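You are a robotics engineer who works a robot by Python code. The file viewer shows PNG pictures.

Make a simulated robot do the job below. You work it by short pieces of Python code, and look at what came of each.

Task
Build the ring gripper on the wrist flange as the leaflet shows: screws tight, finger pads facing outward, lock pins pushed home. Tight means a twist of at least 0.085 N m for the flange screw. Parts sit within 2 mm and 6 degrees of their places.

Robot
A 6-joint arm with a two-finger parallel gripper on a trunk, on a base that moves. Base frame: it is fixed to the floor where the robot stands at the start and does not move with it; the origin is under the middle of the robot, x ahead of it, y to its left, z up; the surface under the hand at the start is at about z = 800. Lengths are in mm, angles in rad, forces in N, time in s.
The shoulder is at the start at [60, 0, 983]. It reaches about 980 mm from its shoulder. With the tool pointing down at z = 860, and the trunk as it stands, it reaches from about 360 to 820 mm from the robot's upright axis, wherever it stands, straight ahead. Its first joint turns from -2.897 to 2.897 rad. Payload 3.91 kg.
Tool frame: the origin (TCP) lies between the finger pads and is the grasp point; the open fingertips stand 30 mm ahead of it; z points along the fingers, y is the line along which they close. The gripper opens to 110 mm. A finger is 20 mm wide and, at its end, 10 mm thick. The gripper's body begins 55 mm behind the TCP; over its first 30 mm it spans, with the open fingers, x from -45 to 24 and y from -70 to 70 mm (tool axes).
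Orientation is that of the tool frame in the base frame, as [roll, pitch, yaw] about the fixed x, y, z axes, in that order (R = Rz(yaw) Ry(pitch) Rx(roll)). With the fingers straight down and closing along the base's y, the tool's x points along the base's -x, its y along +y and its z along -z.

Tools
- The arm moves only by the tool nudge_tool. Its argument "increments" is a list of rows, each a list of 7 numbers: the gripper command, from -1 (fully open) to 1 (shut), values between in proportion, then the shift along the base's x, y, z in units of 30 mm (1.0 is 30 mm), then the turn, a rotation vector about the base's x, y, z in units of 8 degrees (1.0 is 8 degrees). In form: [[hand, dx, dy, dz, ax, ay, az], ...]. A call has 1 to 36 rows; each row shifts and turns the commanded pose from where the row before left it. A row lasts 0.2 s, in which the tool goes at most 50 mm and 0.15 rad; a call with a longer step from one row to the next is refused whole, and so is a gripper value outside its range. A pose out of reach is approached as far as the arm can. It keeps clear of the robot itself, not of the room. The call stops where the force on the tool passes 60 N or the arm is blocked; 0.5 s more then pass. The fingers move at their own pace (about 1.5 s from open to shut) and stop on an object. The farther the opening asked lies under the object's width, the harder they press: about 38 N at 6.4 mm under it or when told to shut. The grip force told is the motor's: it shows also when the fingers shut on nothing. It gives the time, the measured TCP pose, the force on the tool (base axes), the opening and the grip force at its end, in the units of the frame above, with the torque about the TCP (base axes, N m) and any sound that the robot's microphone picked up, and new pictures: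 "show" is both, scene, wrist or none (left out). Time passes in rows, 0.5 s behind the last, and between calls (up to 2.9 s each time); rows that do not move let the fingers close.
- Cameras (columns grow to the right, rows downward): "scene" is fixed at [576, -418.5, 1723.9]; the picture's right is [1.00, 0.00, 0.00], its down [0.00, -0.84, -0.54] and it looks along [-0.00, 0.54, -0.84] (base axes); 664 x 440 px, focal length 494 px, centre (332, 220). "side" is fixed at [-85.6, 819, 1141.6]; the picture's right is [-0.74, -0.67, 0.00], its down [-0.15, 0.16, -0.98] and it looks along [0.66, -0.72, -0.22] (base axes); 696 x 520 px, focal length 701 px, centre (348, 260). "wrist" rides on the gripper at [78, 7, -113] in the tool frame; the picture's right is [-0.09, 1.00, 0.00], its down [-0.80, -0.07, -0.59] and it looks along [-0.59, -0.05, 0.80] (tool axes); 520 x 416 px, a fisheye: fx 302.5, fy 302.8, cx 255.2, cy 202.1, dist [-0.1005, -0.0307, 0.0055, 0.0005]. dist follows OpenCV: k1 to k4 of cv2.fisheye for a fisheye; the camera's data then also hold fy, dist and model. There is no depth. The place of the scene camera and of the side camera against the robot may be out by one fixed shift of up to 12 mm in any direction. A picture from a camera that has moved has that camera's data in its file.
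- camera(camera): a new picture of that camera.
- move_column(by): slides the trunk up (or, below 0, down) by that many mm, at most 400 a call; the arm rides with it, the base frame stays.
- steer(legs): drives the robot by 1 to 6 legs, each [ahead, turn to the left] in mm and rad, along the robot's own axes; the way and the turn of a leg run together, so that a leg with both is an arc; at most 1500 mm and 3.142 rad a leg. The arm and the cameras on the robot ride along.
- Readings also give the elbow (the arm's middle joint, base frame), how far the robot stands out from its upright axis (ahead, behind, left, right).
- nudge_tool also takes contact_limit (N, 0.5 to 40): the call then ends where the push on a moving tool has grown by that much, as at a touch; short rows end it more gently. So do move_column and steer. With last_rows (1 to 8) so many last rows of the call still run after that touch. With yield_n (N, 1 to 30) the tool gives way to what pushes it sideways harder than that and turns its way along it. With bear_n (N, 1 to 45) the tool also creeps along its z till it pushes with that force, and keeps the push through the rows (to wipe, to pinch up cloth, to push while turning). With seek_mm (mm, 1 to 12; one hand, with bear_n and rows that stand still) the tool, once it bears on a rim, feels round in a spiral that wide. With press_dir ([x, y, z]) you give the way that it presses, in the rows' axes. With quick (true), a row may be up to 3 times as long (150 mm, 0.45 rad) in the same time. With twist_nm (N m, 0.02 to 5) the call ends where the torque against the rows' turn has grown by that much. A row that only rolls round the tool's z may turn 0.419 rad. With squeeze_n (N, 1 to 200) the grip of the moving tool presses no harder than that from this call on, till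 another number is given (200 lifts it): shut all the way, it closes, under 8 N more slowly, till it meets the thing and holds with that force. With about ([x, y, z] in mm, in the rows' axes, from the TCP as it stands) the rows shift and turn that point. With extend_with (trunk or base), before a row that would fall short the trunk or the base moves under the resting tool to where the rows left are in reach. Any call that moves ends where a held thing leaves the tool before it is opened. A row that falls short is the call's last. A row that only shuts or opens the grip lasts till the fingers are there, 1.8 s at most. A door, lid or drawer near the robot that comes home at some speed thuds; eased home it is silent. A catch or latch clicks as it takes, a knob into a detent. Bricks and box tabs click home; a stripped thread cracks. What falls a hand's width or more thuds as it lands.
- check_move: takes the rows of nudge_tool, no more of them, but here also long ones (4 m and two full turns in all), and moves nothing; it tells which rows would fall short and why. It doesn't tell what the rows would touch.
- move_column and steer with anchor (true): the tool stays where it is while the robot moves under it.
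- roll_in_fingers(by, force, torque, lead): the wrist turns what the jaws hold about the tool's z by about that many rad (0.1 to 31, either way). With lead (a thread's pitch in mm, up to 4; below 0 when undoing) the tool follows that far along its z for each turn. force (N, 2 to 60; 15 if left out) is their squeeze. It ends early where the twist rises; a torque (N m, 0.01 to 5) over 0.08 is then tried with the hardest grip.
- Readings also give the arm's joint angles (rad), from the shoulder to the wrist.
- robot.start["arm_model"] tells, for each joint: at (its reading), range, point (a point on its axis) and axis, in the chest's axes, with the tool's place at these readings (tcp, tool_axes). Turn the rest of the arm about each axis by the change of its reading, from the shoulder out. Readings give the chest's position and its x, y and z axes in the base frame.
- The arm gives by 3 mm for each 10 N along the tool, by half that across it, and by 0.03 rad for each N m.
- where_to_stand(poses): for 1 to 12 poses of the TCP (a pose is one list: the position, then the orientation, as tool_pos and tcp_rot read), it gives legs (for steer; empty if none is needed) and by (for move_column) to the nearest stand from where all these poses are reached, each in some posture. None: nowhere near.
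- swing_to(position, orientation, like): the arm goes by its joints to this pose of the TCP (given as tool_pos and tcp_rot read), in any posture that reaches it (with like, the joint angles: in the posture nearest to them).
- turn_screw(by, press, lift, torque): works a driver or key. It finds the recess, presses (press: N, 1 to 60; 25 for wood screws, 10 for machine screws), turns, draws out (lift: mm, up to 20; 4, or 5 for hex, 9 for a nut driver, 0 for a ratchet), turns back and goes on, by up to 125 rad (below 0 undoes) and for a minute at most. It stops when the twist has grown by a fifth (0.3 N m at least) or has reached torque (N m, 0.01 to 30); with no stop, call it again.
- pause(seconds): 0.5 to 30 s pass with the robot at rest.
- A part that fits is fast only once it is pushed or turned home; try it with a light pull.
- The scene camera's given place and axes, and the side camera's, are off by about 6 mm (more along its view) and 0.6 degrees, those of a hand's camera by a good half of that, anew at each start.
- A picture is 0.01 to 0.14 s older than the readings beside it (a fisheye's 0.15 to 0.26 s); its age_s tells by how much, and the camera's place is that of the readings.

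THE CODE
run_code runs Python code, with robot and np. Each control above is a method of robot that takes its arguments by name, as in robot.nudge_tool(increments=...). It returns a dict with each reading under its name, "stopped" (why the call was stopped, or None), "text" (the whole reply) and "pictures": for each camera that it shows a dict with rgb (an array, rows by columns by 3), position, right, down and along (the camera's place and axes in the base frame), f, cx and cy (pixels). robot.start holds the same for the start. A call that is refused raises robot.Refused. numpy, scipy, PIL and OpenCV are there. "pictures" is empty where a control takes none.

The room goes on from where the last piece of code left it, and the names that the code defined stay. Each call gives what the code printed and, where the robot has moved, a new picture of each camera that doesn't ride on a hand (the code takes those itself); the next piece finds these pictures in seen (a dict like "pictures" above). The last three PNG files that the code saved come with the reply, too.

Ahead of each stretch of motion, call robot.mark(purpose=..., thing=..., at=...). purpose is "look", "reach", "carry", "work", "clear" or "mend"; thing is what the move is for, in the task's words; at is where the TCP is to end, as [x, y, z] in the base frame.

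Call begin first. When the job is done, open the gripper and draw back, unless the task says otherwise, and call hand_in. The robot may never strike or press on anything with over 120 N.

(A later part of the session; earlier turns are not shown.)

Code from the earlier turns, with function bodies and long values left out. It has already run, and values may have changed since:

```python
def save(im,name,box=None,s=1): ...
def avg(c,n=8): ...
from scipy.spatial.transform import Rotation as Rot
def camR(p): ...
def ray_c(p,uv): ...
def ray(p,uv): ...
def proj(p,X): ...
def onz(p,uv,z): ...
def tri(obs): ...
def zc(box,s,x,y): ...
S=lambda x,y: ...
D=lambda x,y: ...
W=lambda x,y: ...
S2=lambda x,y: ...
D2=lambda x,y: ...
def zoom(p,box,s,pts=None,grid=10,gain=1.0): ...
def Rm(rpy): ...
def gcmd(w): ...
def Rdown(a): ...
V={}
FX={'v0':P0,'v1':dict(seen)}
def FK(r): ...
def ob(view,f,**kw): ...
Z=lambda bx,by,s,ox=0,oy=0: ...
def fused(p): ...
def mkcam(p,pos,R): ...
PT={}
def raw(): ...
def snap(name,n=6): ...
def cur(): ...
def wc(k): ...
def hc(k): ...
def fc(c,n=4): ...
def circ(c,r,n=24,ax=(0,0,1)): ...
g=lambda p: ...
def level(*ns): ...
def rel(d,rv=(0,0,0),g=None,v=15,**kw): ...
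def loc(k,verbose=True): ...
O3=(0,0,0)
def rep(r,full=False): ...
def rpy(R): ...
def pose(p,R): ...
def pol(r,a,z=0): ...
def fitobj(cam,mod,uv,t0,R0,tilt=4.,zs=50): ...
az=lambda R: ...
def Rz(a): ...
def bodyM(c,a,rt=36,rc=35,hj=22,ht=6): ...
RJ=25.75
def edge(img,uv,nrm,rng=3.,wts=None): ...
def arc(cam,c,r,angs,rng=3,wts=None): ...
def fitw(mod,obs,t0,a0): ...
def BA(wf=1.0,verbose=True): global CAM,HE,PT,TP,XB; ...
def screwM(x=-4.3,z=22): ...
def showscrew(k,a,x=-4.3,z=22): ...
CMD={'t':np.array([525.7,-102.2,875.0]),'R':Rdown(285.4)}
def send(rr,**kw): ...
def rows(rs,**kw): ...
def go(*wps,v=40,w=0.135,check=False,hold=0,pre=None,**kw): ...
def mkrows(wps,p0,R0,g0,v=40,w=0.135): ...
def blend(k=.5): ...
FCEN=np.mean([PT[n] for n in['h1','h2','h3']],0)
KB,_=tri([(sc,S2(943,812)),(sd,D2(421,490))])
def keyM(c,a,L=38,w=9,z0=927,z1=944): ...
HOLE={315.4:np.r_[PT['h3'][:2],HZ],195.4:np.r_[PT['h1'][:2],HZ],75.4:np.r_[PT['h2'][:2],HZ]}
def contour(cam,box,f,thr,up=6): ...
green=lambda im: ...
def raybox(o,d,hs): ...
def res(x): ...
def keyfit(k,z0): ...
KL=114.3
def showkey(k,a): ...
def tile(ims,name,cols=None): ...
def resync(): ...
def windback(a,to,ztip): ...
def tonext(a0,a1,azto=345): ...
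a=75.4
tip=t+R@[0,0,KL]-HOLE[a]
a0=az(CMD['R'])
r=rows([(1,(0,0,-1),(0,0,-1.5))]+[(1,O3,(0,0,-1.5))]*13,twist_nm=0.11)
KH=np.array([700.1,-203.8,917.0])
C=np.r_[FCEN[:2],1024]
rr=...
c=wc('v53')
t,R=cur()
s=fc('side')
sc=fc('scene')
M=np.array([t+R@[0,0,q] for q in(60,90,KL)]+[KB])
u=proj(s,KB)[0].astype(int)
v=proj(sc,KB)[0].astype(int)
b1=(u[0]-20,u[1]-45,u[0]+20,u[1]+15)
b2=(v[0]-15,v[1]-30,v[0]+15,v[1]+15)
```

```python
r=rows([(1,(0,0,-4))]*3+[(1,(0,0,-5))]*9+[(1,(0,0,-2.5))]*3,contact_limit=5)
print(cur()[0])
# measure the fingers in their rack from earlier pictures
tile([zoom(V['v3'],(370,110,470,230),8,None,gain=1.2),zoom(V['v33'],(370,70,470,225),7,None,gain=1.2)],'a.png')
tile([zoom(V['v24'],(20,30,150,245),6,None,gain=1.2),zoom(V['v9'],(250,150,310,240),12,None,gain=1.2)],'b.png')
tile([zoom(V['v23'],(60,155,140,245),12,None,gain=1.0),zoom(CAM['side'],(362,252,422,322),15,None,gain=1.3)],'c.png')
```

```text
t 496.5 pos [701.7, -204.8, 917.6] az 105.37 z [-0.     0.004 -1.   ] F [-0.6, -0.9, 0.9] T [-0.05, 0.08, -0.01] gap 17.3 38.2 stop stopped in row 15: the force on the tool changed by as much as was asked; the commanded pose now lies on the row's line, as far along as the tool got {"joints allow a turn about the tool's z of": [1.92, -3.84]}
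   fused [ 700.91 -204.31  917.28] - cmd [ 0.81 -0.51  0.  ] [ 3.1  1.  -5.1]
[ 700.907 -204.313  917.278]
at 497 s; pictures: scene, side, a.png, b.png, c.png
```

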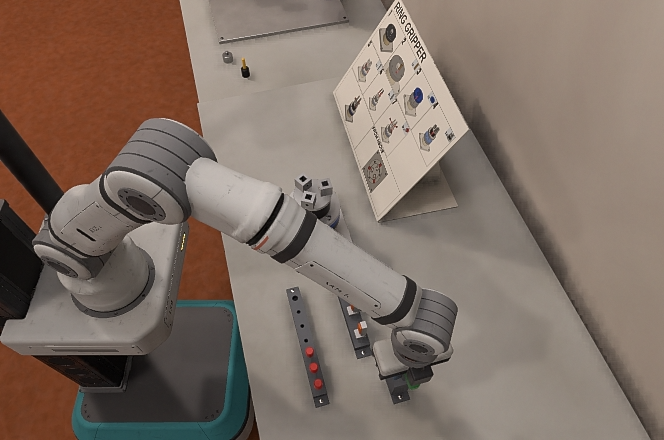

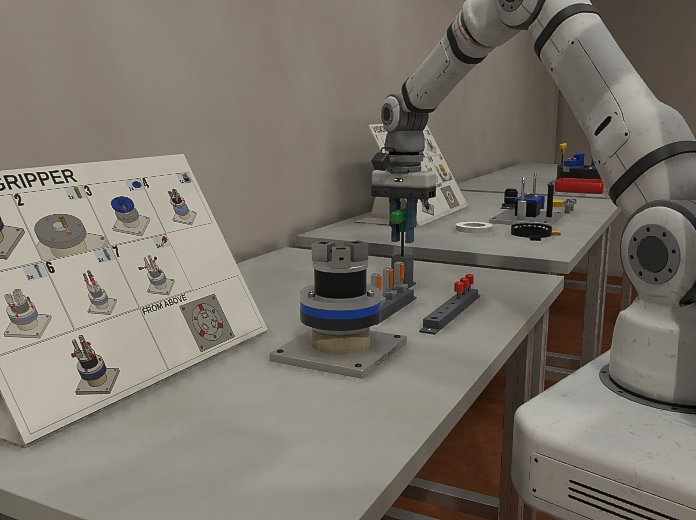

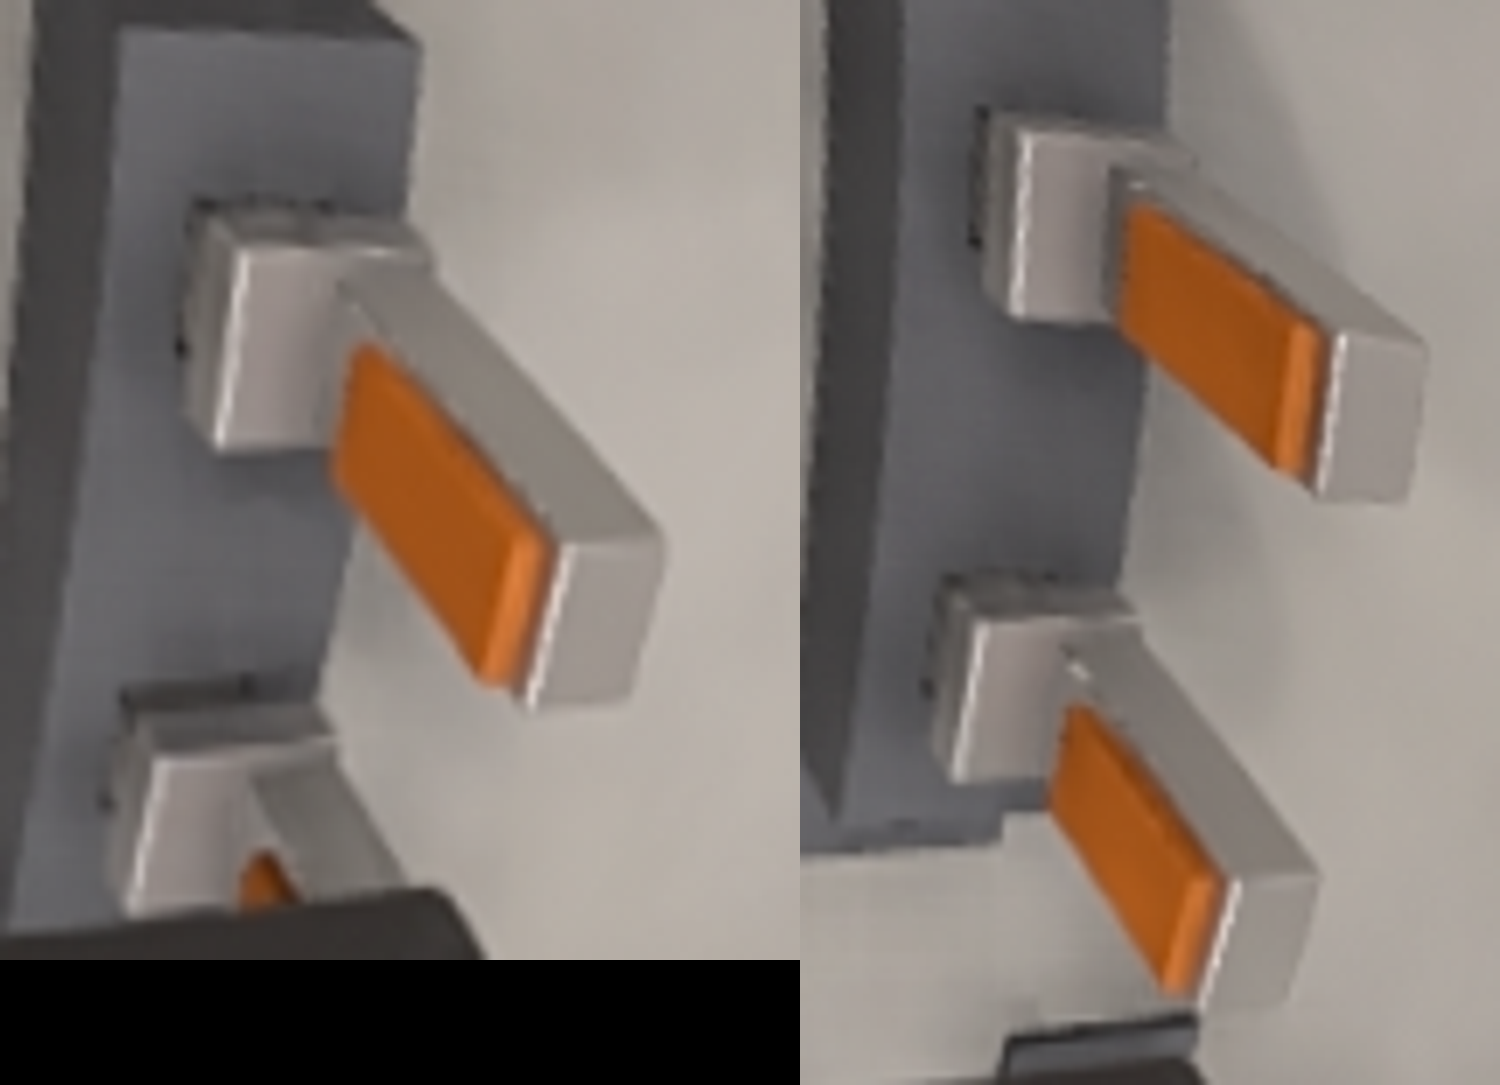

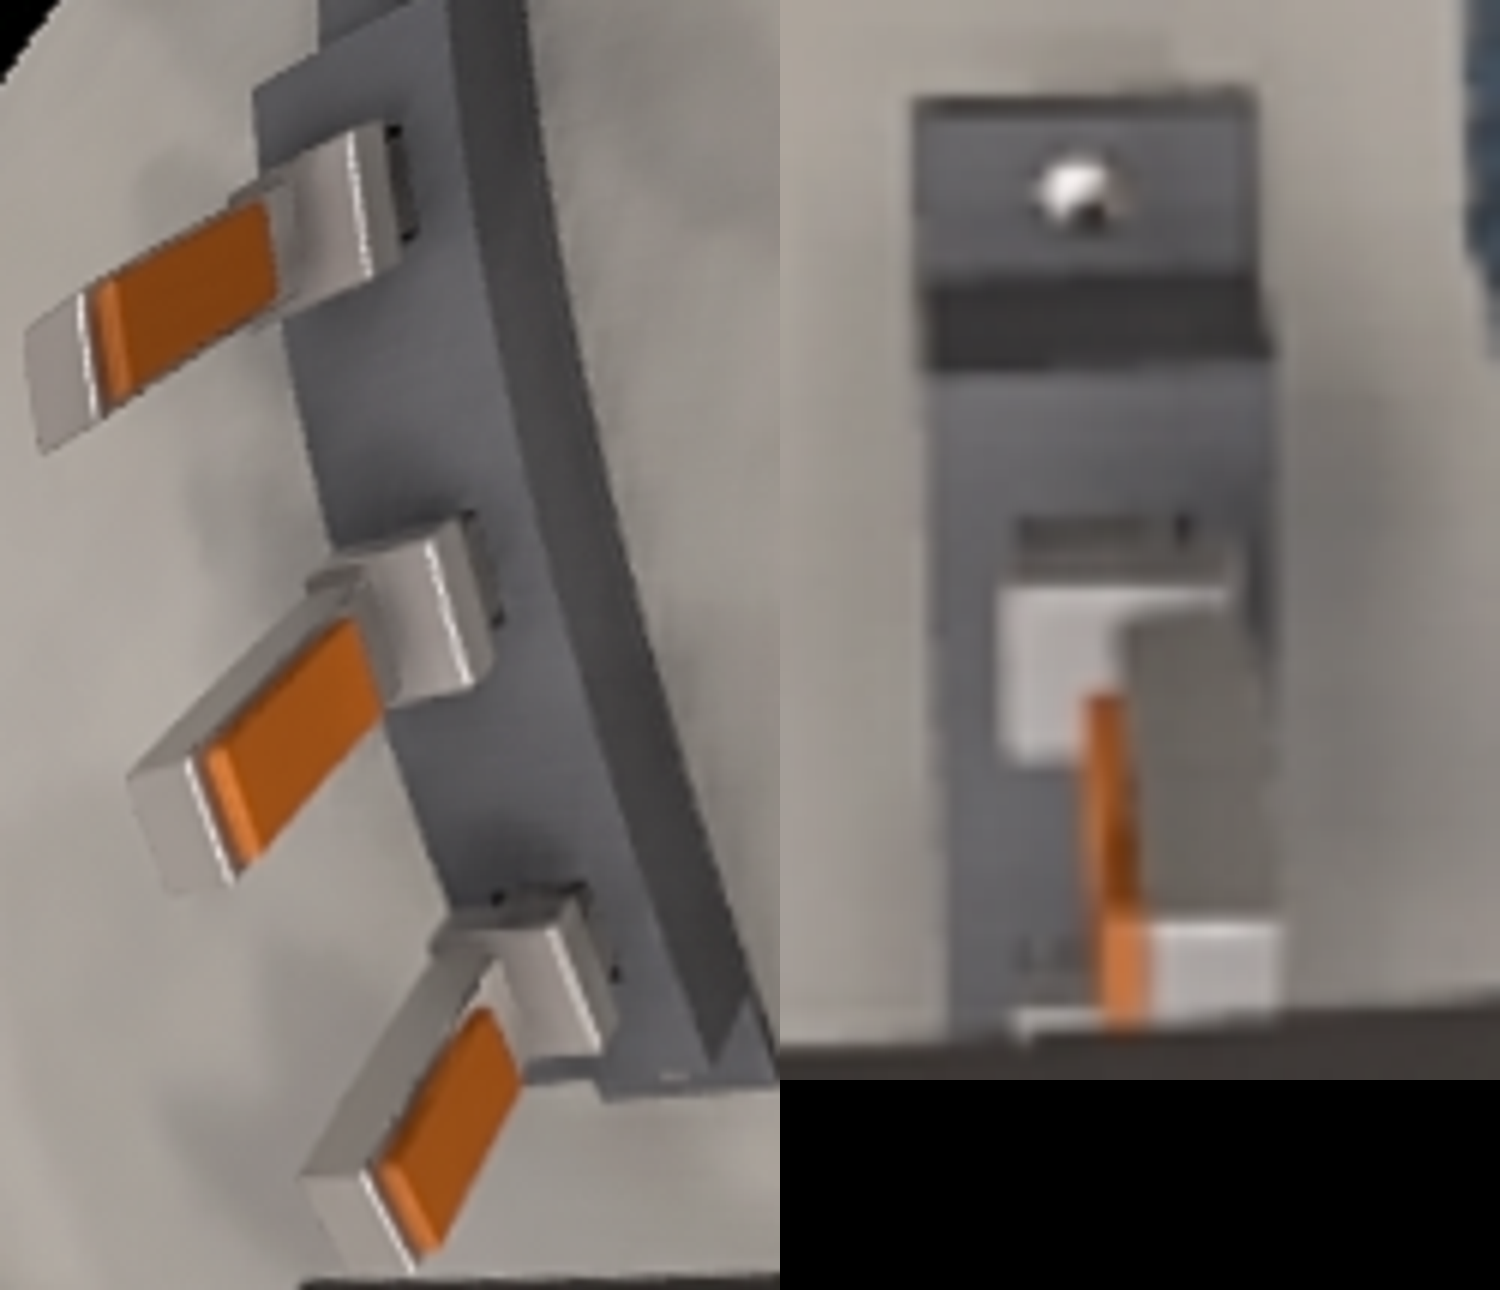

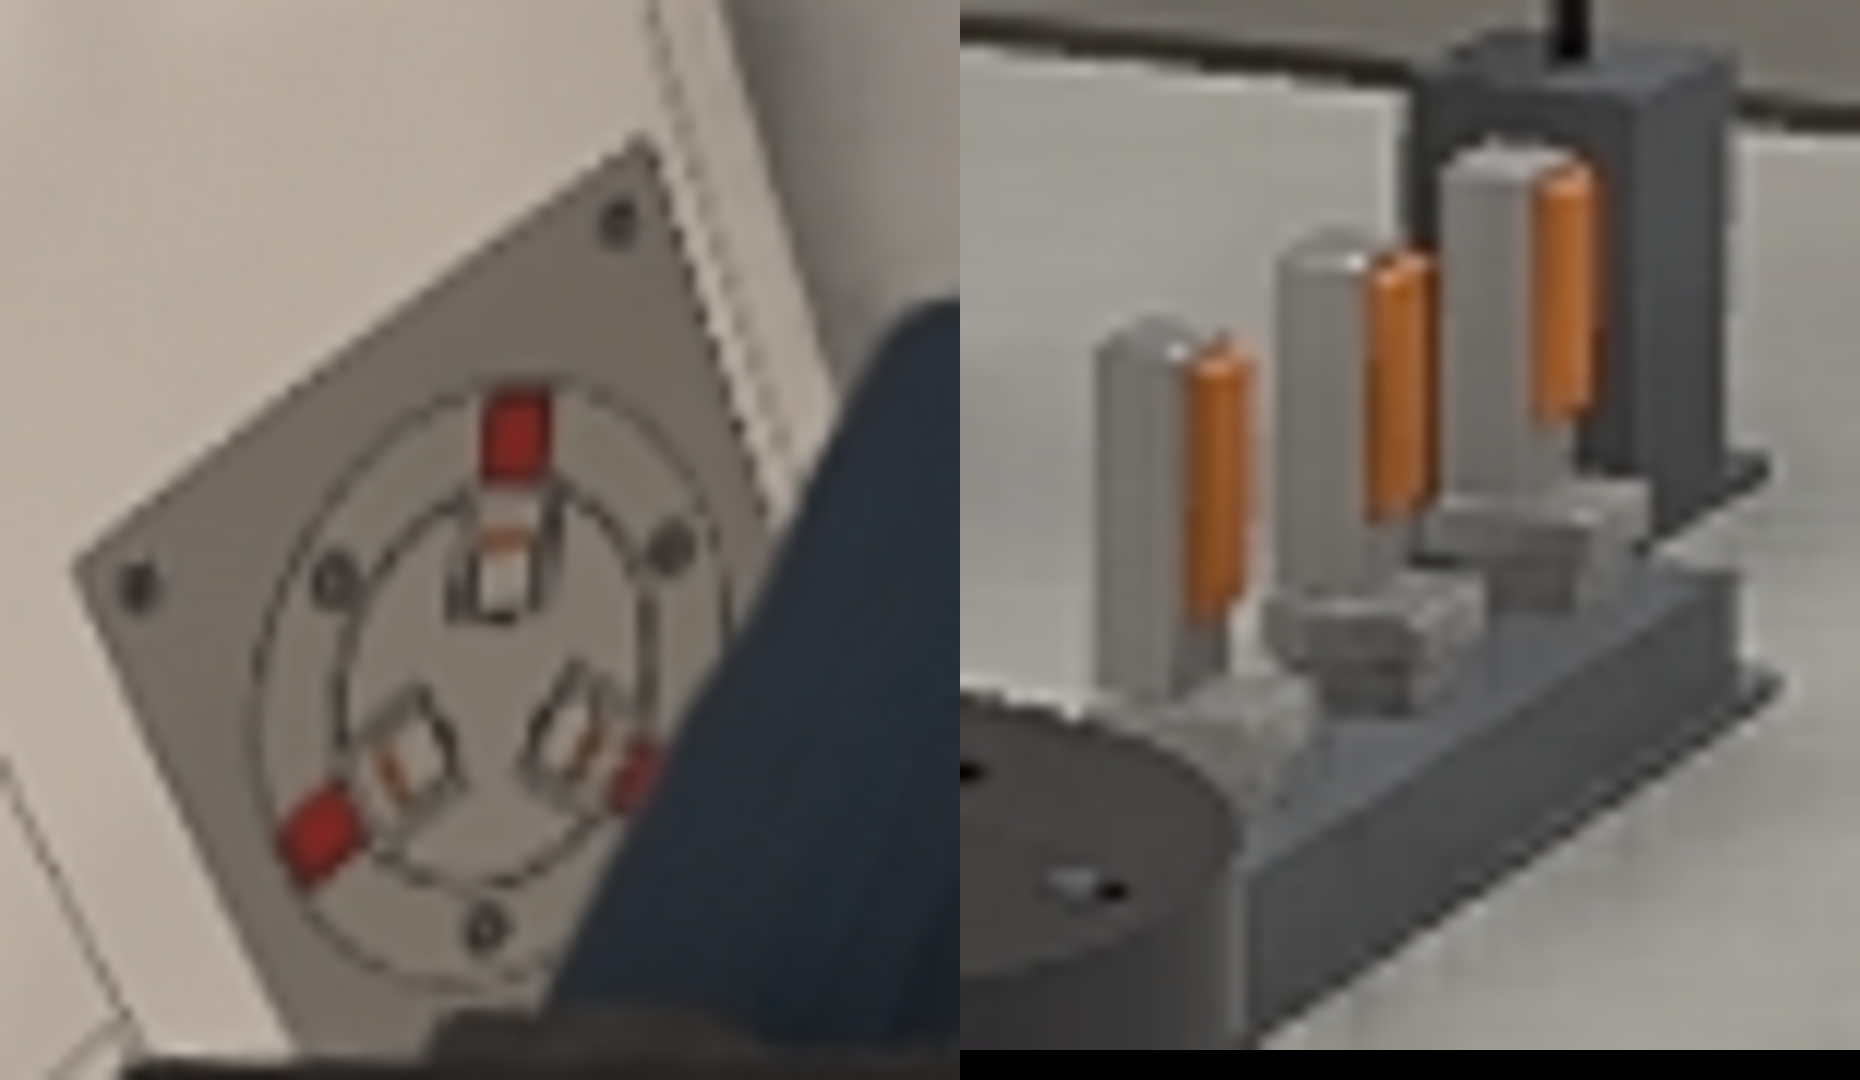

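```python
za=Z(370,70,7,800); zb=Z(20,30,6); A_,B_=CAM['v33'],CAM['v24']
pairs={'t2pp':((1333,332),(237,881)),'t2bp':((1427,341),(172,897)),'t2bm':((1407,501),(127,777)),'t2pm':((1311,500),(189,754)),
't3pp':((1228,879),(104,417)),'t3bp':((1322,873),(44,455)),'t3bm':((1288,1005),(24,331)),'t3pm':((1195,1015),(84,290)),
's2pp':((1024,130),(474,686)),'s2pm':((1014,319),(428,540)),'s3pp':((980,622),(371,279)),'s3pm':((957,781),(352,131)),'h2pp':((978,106),(503,627)),'h2pm':((970,249),(473,511))}
RC=(PT['r2']+PT['r3'])/2; Rr=Rz(195.4); print(RC,np.degrees(np.arctan2(*(PT['r2']-PT['r3'])[1::-1])))
L=lambda X:(Rr.T@(X-np.r_[RC[:2],0])).round(2)
for k,(p1,p2) in pairs.items():
    X,e=tri([(A_,za(*p1)),(B_,zb(*p2))]); print(k,L(X),e)
for n,cam,uv,zz_ in [('s2b',A_,za(1197,158),830.5),('s3b',A_,za(1141,617),830.5),('s2b',B_,zb(305,585),830.5),('t1pm',B_,zb(367,1168),870.5),('t1pp',B_,zb(419,1269),870.5),('t1bm',B_,zb(300,1176),870.5),('h1',B_,zb(585,883),820),('h1',B_,zb(620,982),820),('h1',B_,zb(494,893),820)]: print(n,L(onz(cam,uv,zz_)))
```

```text
[621.229 -70.336 803.515] 105.42667001889414
t2pp [ -0.61  -6.84 870.26] [array([-0.3, -0.2]), array([-0.3,  0.1])]
t2bp [-11.33  -7.08 870.17] [array([-0.5, -0.3]), array([-0.4,  0.2])]
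t2bm [-11.42   6.47 870.29] [array([-0.6, -0.4]), array([-0.5,  0.2])]
t2pm [ -0.67   6.88 870.37] [array([-0.2, -0.1]), array([-0.2,  0.1])]
t3pp [ -0.53  41.3  870.08] [array([-0.3, -0.2]), array([-0.3,  0.1])]
t3bp [-11.02  41.14 870.42] [array([-0.6, -0.4]), array([-0.6,  0.3])]
t3bm [-11.19  54.82 870.75] [array([-0.8, -0.5]), array([-0.9,  0.4])]
t3pm [ -0.25  54.62 870.85] [array([-0.6, -0.4]), array([-0.7,  0.3])]
s2pp [  7.96  -9.03 830.9 ] [array([-0.5, -0.2]), array([-0.4,  0.1])]
s2pm [  8.     8.69 831.51] [array([-0.2, -0.1]), array([-0.2,  0.1])]
s3pp [  8.07  39.09 831.51] [array([-0.2, -0.1]), array([-0.3,  0.1])]
s3pm [  7.93  56.73 831.17] [array([-0.5, -0.3]), array([-0.6,  0.2])]
h2pp [  6.16  -7.6  818.27] [array([-0.1, -0. ]), array([-0.1,  0. ])]
h2pm [  6.22   6.87 818.01] [array([-0.1, -0. ]), array([-0.1,  0. ])]
s2b [-12.3   -8.08 830.5 ]
s3b [-11.82  39.62 830.5 ]
s2b [-11.51   7.69 830.5 ]
t1pm [  0.2  -40.65 870.5 ]
t1pp [  0.08 -54.31 870.5 ]
t1bm [-10.39 -41.23 870.5 ]
h1 [  7.4  -40.74 820.  ]
h1 [  7.25 -54.92 820.  ]
h1 [ -6.29 -40.27 820.  ]
at 497 s; pictures: none, as the robot has not moved
```

```python
FP=[np.r_[RC[:2],870.3]+Rr@[0,k,0] for k in(-48,0,48)]   # peg axis at top height
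def fingerM():
    m=[[x,y,0] for x in(-11.1,-.5) for y in(-7,7)]+[[x,y,zz_] for x in(-11.7,8.2) for y in(-8.8,8.8) for zz_ in(-39.1,-43.8)]+[[x,y,-66] for x in(-5.4,5.4) for y in(-5.4,5.4)]
    return np.array(m)
robot.mark(purpose='clear',thing='hex key',at=[684,-146,935])
rows([(gcmd(34),O3)])
CMD['t']=CMD['t']+[.4,-.5,0]; CMD['R']=Rot.from_rotvec([.003,0,-.004]).as_matrix()@CMD['R']
t=CMD['t'].copy(); tg=FP[2]+Rr@[-4.05,0,8]; Rp=Rdown(105.4)
robot.mark(purpose='reach',thing='finger 1',at=list(tg))
go((t+pol(25,105.4,12),Rp,gcmd(34)),(t+pol(62,105.4,20),None),(tg+[12,-4,45],None,gcmd(28)),(tg+[0,0,28],None),v=30,hold=2)
snap('v54'); c=wc('v54')
M=np.vstack([FP[k]+fingerM()[:12]@Rr.T for k in(1,2)])
s=fc('side')
tile([zoom(c,(190,20,320,220),5,proj(c,M),gain=1.2),zoom(s,(350,180,450,300),8,None)],'a.png')
```

```text
t 497.3 pos [702.1, -203.7, 915.6] az 105.37 z [-0.     0.004 -1.   ] F [0.1, -0.1, -0.1] T [-0.06, -0.02, -0.01] gap 34.2 0.0 stop None {'mean force': [-0.1, -0.59, 0.41], "joints allow a turn about the tool's z of": [1.92, -3.84]}
   fused [ 701.83 -203.29  916.53] - cmd [ 1.73  0.51 -0.75] [ 2.   1.  -4.5]
t 499.2 pos [638.9, -114.0, 905.1] az 105.25 z [-0.    -0.001 -1.   ] F [0.4, -0.3, -0.4] T [-0.02, -0.02, 0.0] gap 28.1 0.0 stop None {'mean force': [0.65, 0.08, 0.05], "joints allow a turn about the tool's z of": [1.92, -4.014]}
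   fused [ 638.24 -113.26  905.36] - cmd [ 0.35  2.28 -0.94] [-2.   0.3 -1.4]
at 499 s; pictures: scene, side, a.png
```

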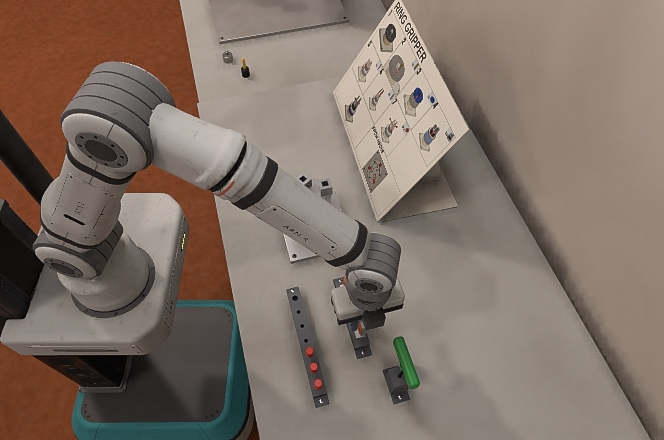

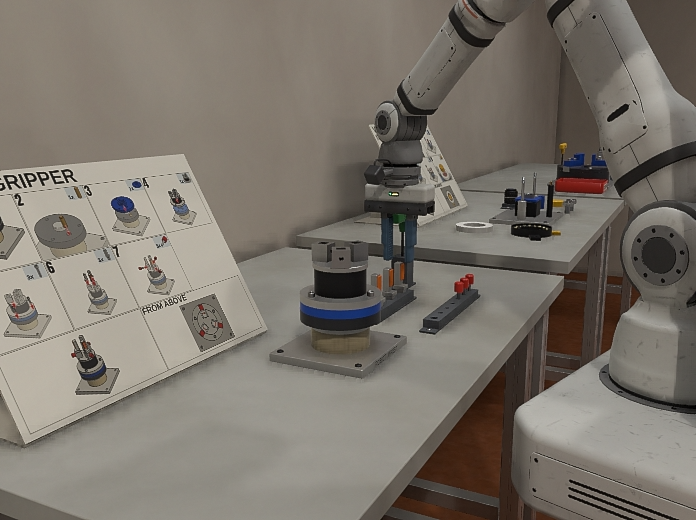

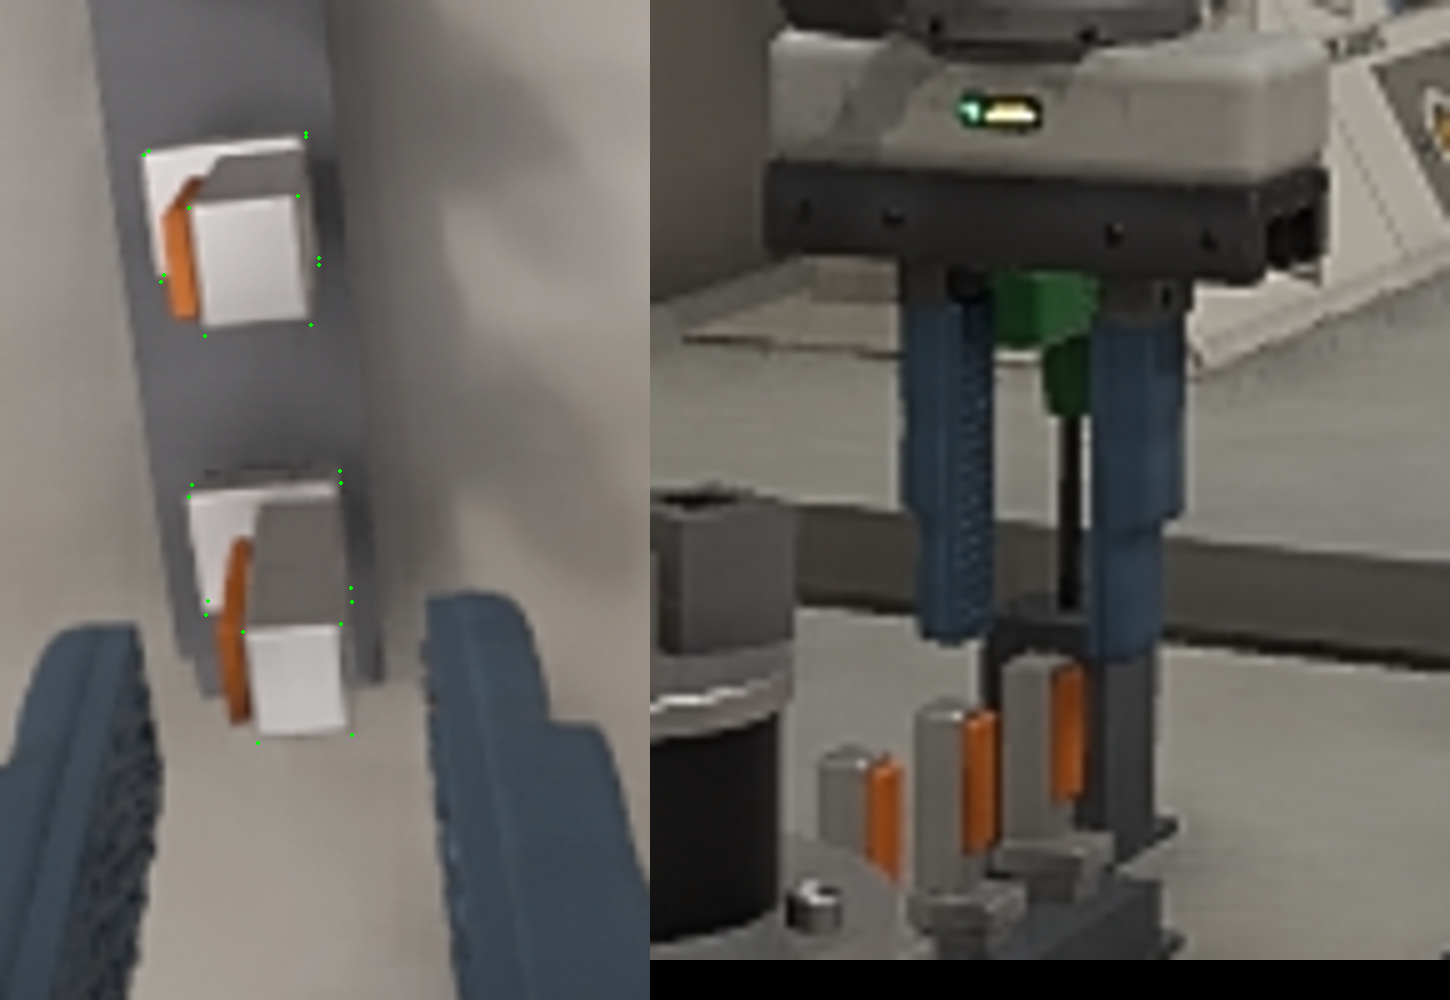

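```python
CMD['t']=CMD['t']+[.5,1.0,-.4]
tg=FP[2]+Rr@[-4.4,0,8]; d=tg-CMD['t']
rows([(gcmd(23),(d[0],d[1],d[2]*.4)),(gcmd(23),(0,0,d[2]*.4)),(gcmd(23),(0,0,d[2]*.2)),(gcmd(23),O3),(1,O3)],squeeze_n=200)
snap('v55'); c=wc('v55'); t,R=cur()
ft,fR=R.T@(FP[2]-t),R.T@Rr; print(ft,fR)
tile([zoom(c,(205,90,305,225),7,proj(c,FP[2]+fingerM()[:12]@Rr.T),gain=1.2)],'a.png')
```

```text
t 500.9 pos [638.6, -116.7, 876.6] az 105.25 z [-0.002 -0.002 -1.   ] F [-0.7, 1.0, 0.4] T [-0.01, -0.01, 0.02] gap 12.8 37.4 stop None {'mean force': [-0.03, 0.31, -0.16], "joints allow a turn about the tool's z of": [1.92, -4.014]}
   fused [ 638.05 -115.17  877.42] - cmd [-0.17  0.27 -0.88] [-2.9  0.8 -2.3]
[-0.298 -4.294  7.124] [[-0.002 -1.    -0.003]
 [-1.     0.002 -0.002]
 [ 0.002  0.003 -1.   ]]
at 501 s; pictures: scene, side, a.png
```

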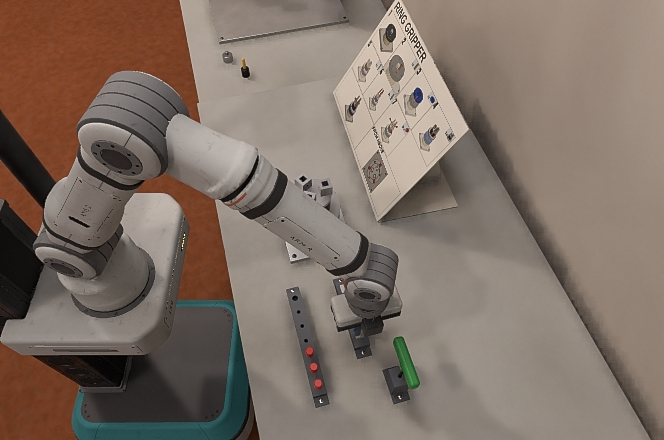

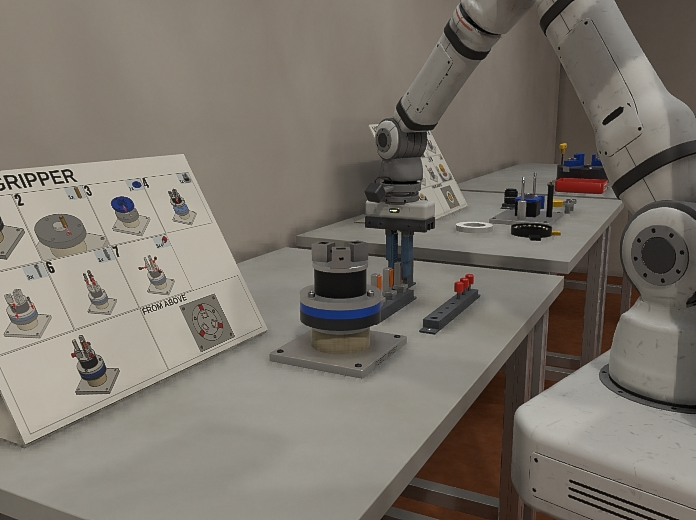

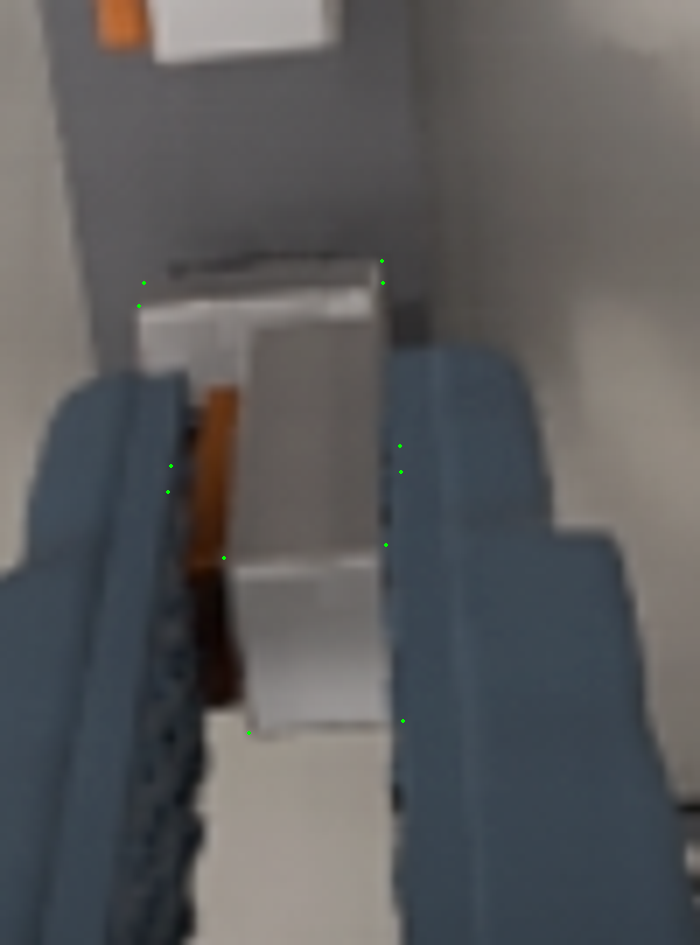

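```python
JZ=952.6; JC=np.r_[FCEN[:2],JZ]
def fpose(aj,ft,fR,dz):
    Rt=Rz(aj)@np.round(fR).T
    return JC+pol(RJ,aj,43.8+dz)-Rt@ft,Rt
aj=15.4; tg,Rp=fpose(aj,ft,fR,0); print(tg,az(Rp))
robot.mark(purpose='carry',thing='finger 1',at=list(tg))
t=CMD['t'].copy()
wp=[(t+[0,0,18],None),(t+[0,0,80],None),([610,0,1025],Rdown(195)),(tg+[2,-10,42],Rdown(282)),(tg+[0,0,30],Rp)]
go(*wp,v=32,w=.148,hold=3)
def jawM(C=None,a0=15.4):
    C=JC if C is None else C
    return np.vstack([C+np.array([[RJ+x*q,y*q,0] for q in(6.1,11.7) for x in(-1,1) for y in(-1,1)])@Rz(a0+120*k).T for k in range(3)])
def showfinger(k,aj):
    snap(k); c=wc(k); t,R=fused(V[k]); s=fc('side'); sc=fc('scene'); FX[k]={'side':s,'scene':sc}
    Fm=t+(ft+fingerM()@fR.T)@R.T; J=JC+pol(RJ,aj); print('peg end - socket',Fm[-4:].mean(0)-J)
    tile([zoom(c,(130,0,410,240),5,proj(c,np.vstack([Fm,jawM()]+[PT[n] for n in['pA','pB','pC','pD']])),gain=1.1)],'a.png')
    u=proj(s,J)[0].astype(int); v=proj(sc,J)[0].astype(int); b1=(u[0]-25,u[1]-45,u[0]+25,u[1]+20); b2=(v[0]-20,v[1]-30,v[0]+20,v[1]+18); print([int(i) for i in b1+b2])
    M=np.vstack([Fm[4:],J+np.array([[x,y,0] for x in(-6.1,6.1) for y in(-6.1,6.1)])@Rz(aj).T])
    tile([zoom(s,b1,15,proj(s,M),gain=1.3),zoom(sc,b2,20,proj(sc,M))],'b.png')
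showfinger('v56',aj)
```

```text
[ 564.287  141.829 1003.524] 285.4
t 507.0 pos [563.5, 141.6, 1034.1] az -74.54 z [-0.001  0.001 -1.   ] F [-0.1, 0.1, -0.2] T [0.01, -0.01, 0.03] gap 12.8 38.4 stop None {'mean force': [0.11, -0.05, -0.53], "joints allow a turn about the tool's z of": [4.538, -1.396]}
   fused [ 564.47  141.69 1033.22] - cmd [ 0.19 -0.14 -0.31] [ 2.8 -0.4  0.7]
peg end - socket [ 0.164 -0.127  7.501]
[298, 197, 348, 262, 304, 153, 344, 201]
at 507 s; pictures: scene, side, a.png, b.png
```

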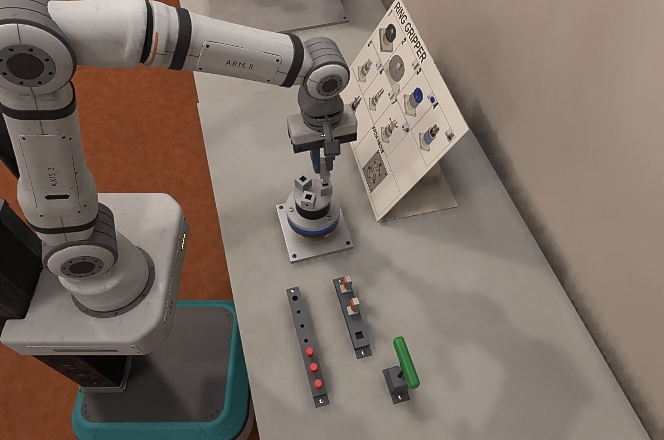

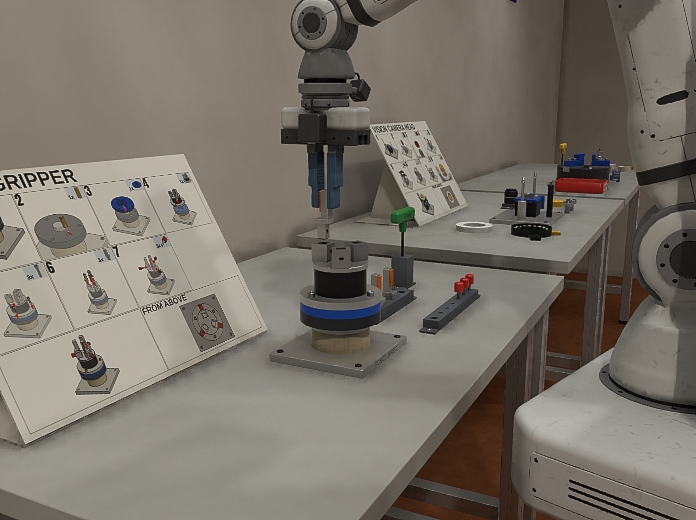

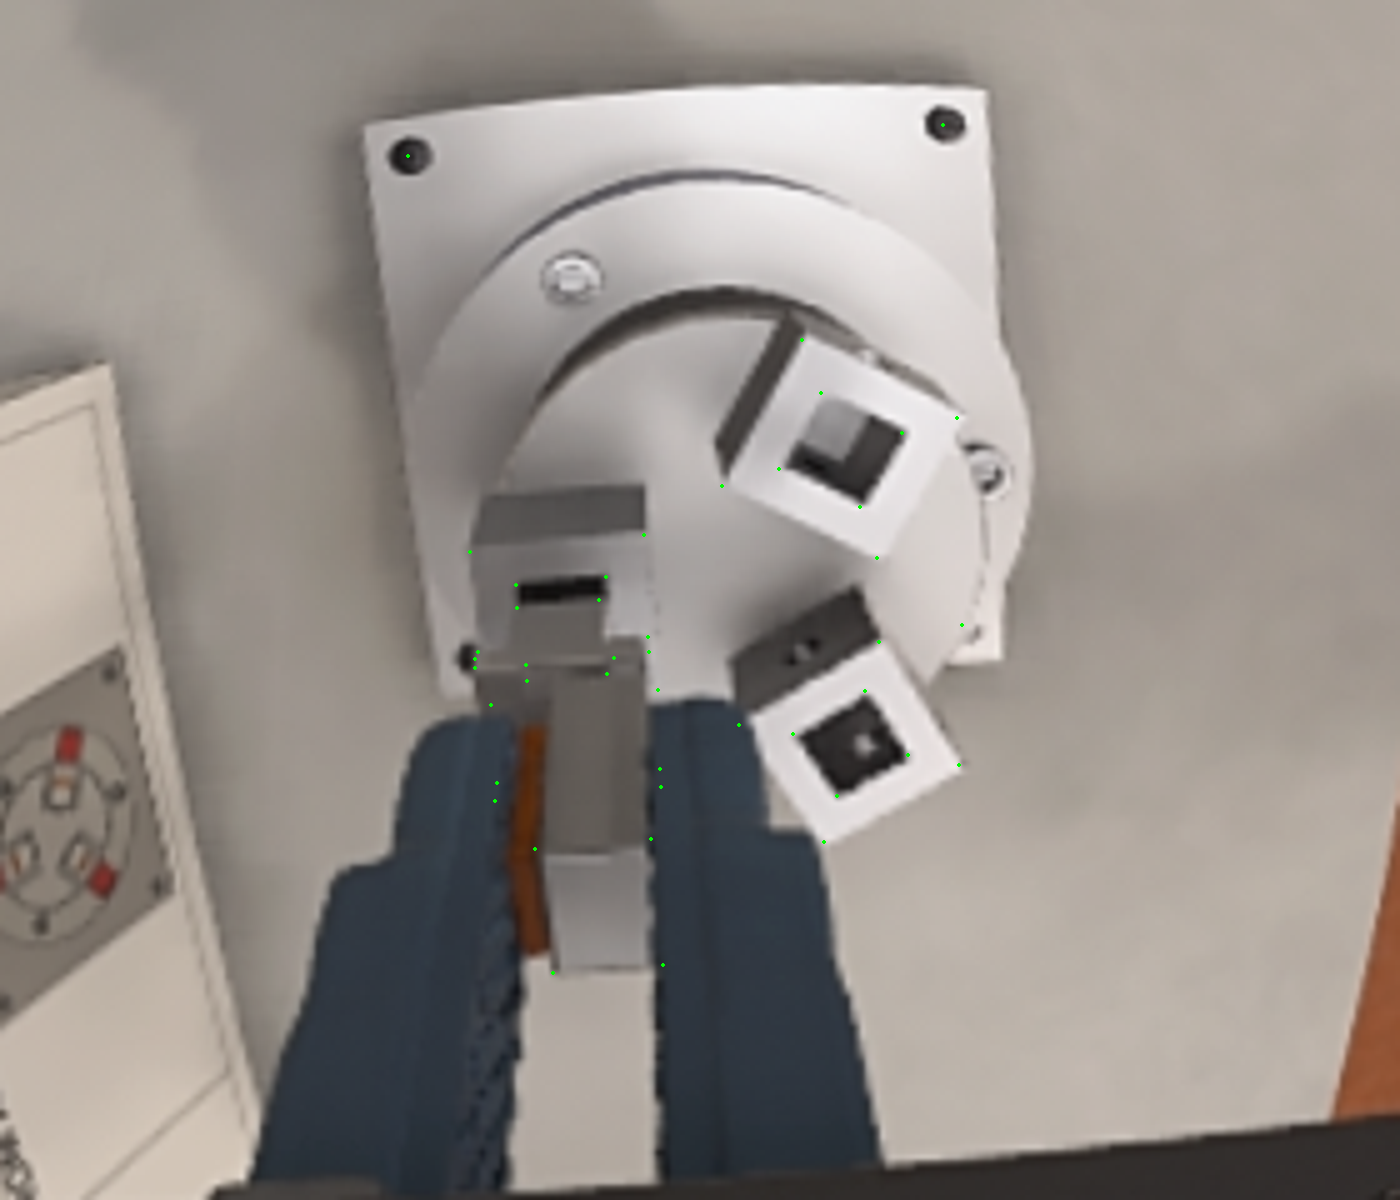

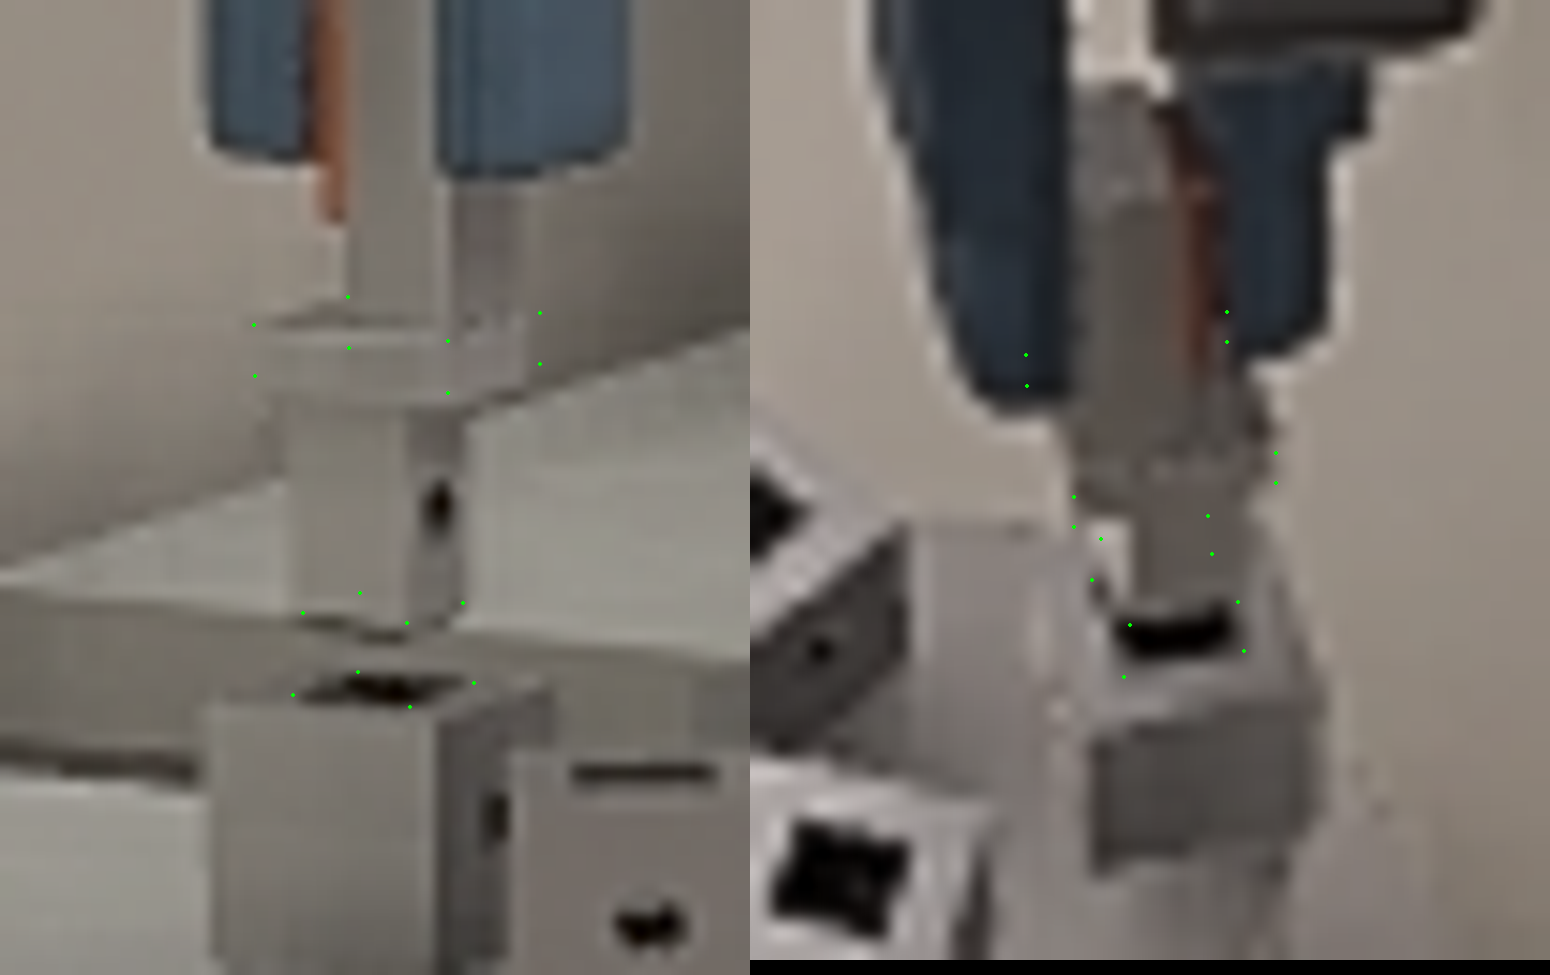

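```python
r=rows([(1,(-0.3,-0.5,-2))]+[(1,(0,0,-2))]*4+[(1,(0,0,-3))]*8,contact_limit=6)
print('to go',cur()[0][2]-tg[2])
showfinger('v57',aj)
```

```text
t 510.2 pos [564.8, 142.6, 1006.2] az -74.54 z [-0.001  0.001 -1.   ] F [0.7, -0.4, 1.3] T [-0.02, -0.01, -0.01] gap 12.8 38.7 stop stopped in row 13: the force on the tool changed by as much as was asked; the commanded pose now lies on the row's line, as far along as the tool got {"joints allow a turn about the tool's z of": [4.538, -1.396]}
   fused [ 564.98  142.01 1005.58] - cmd [0.99 0.68 0.  ] [ 2.3 -1.1 -0.3]
to go 2.056678857521433
peg end - socket [  0.719   0.157 -20.136]
[298, 197, 348, 262, 304, 153, 344, 201]
at 510 s; pictures: scene, side, a.png, b.png
```

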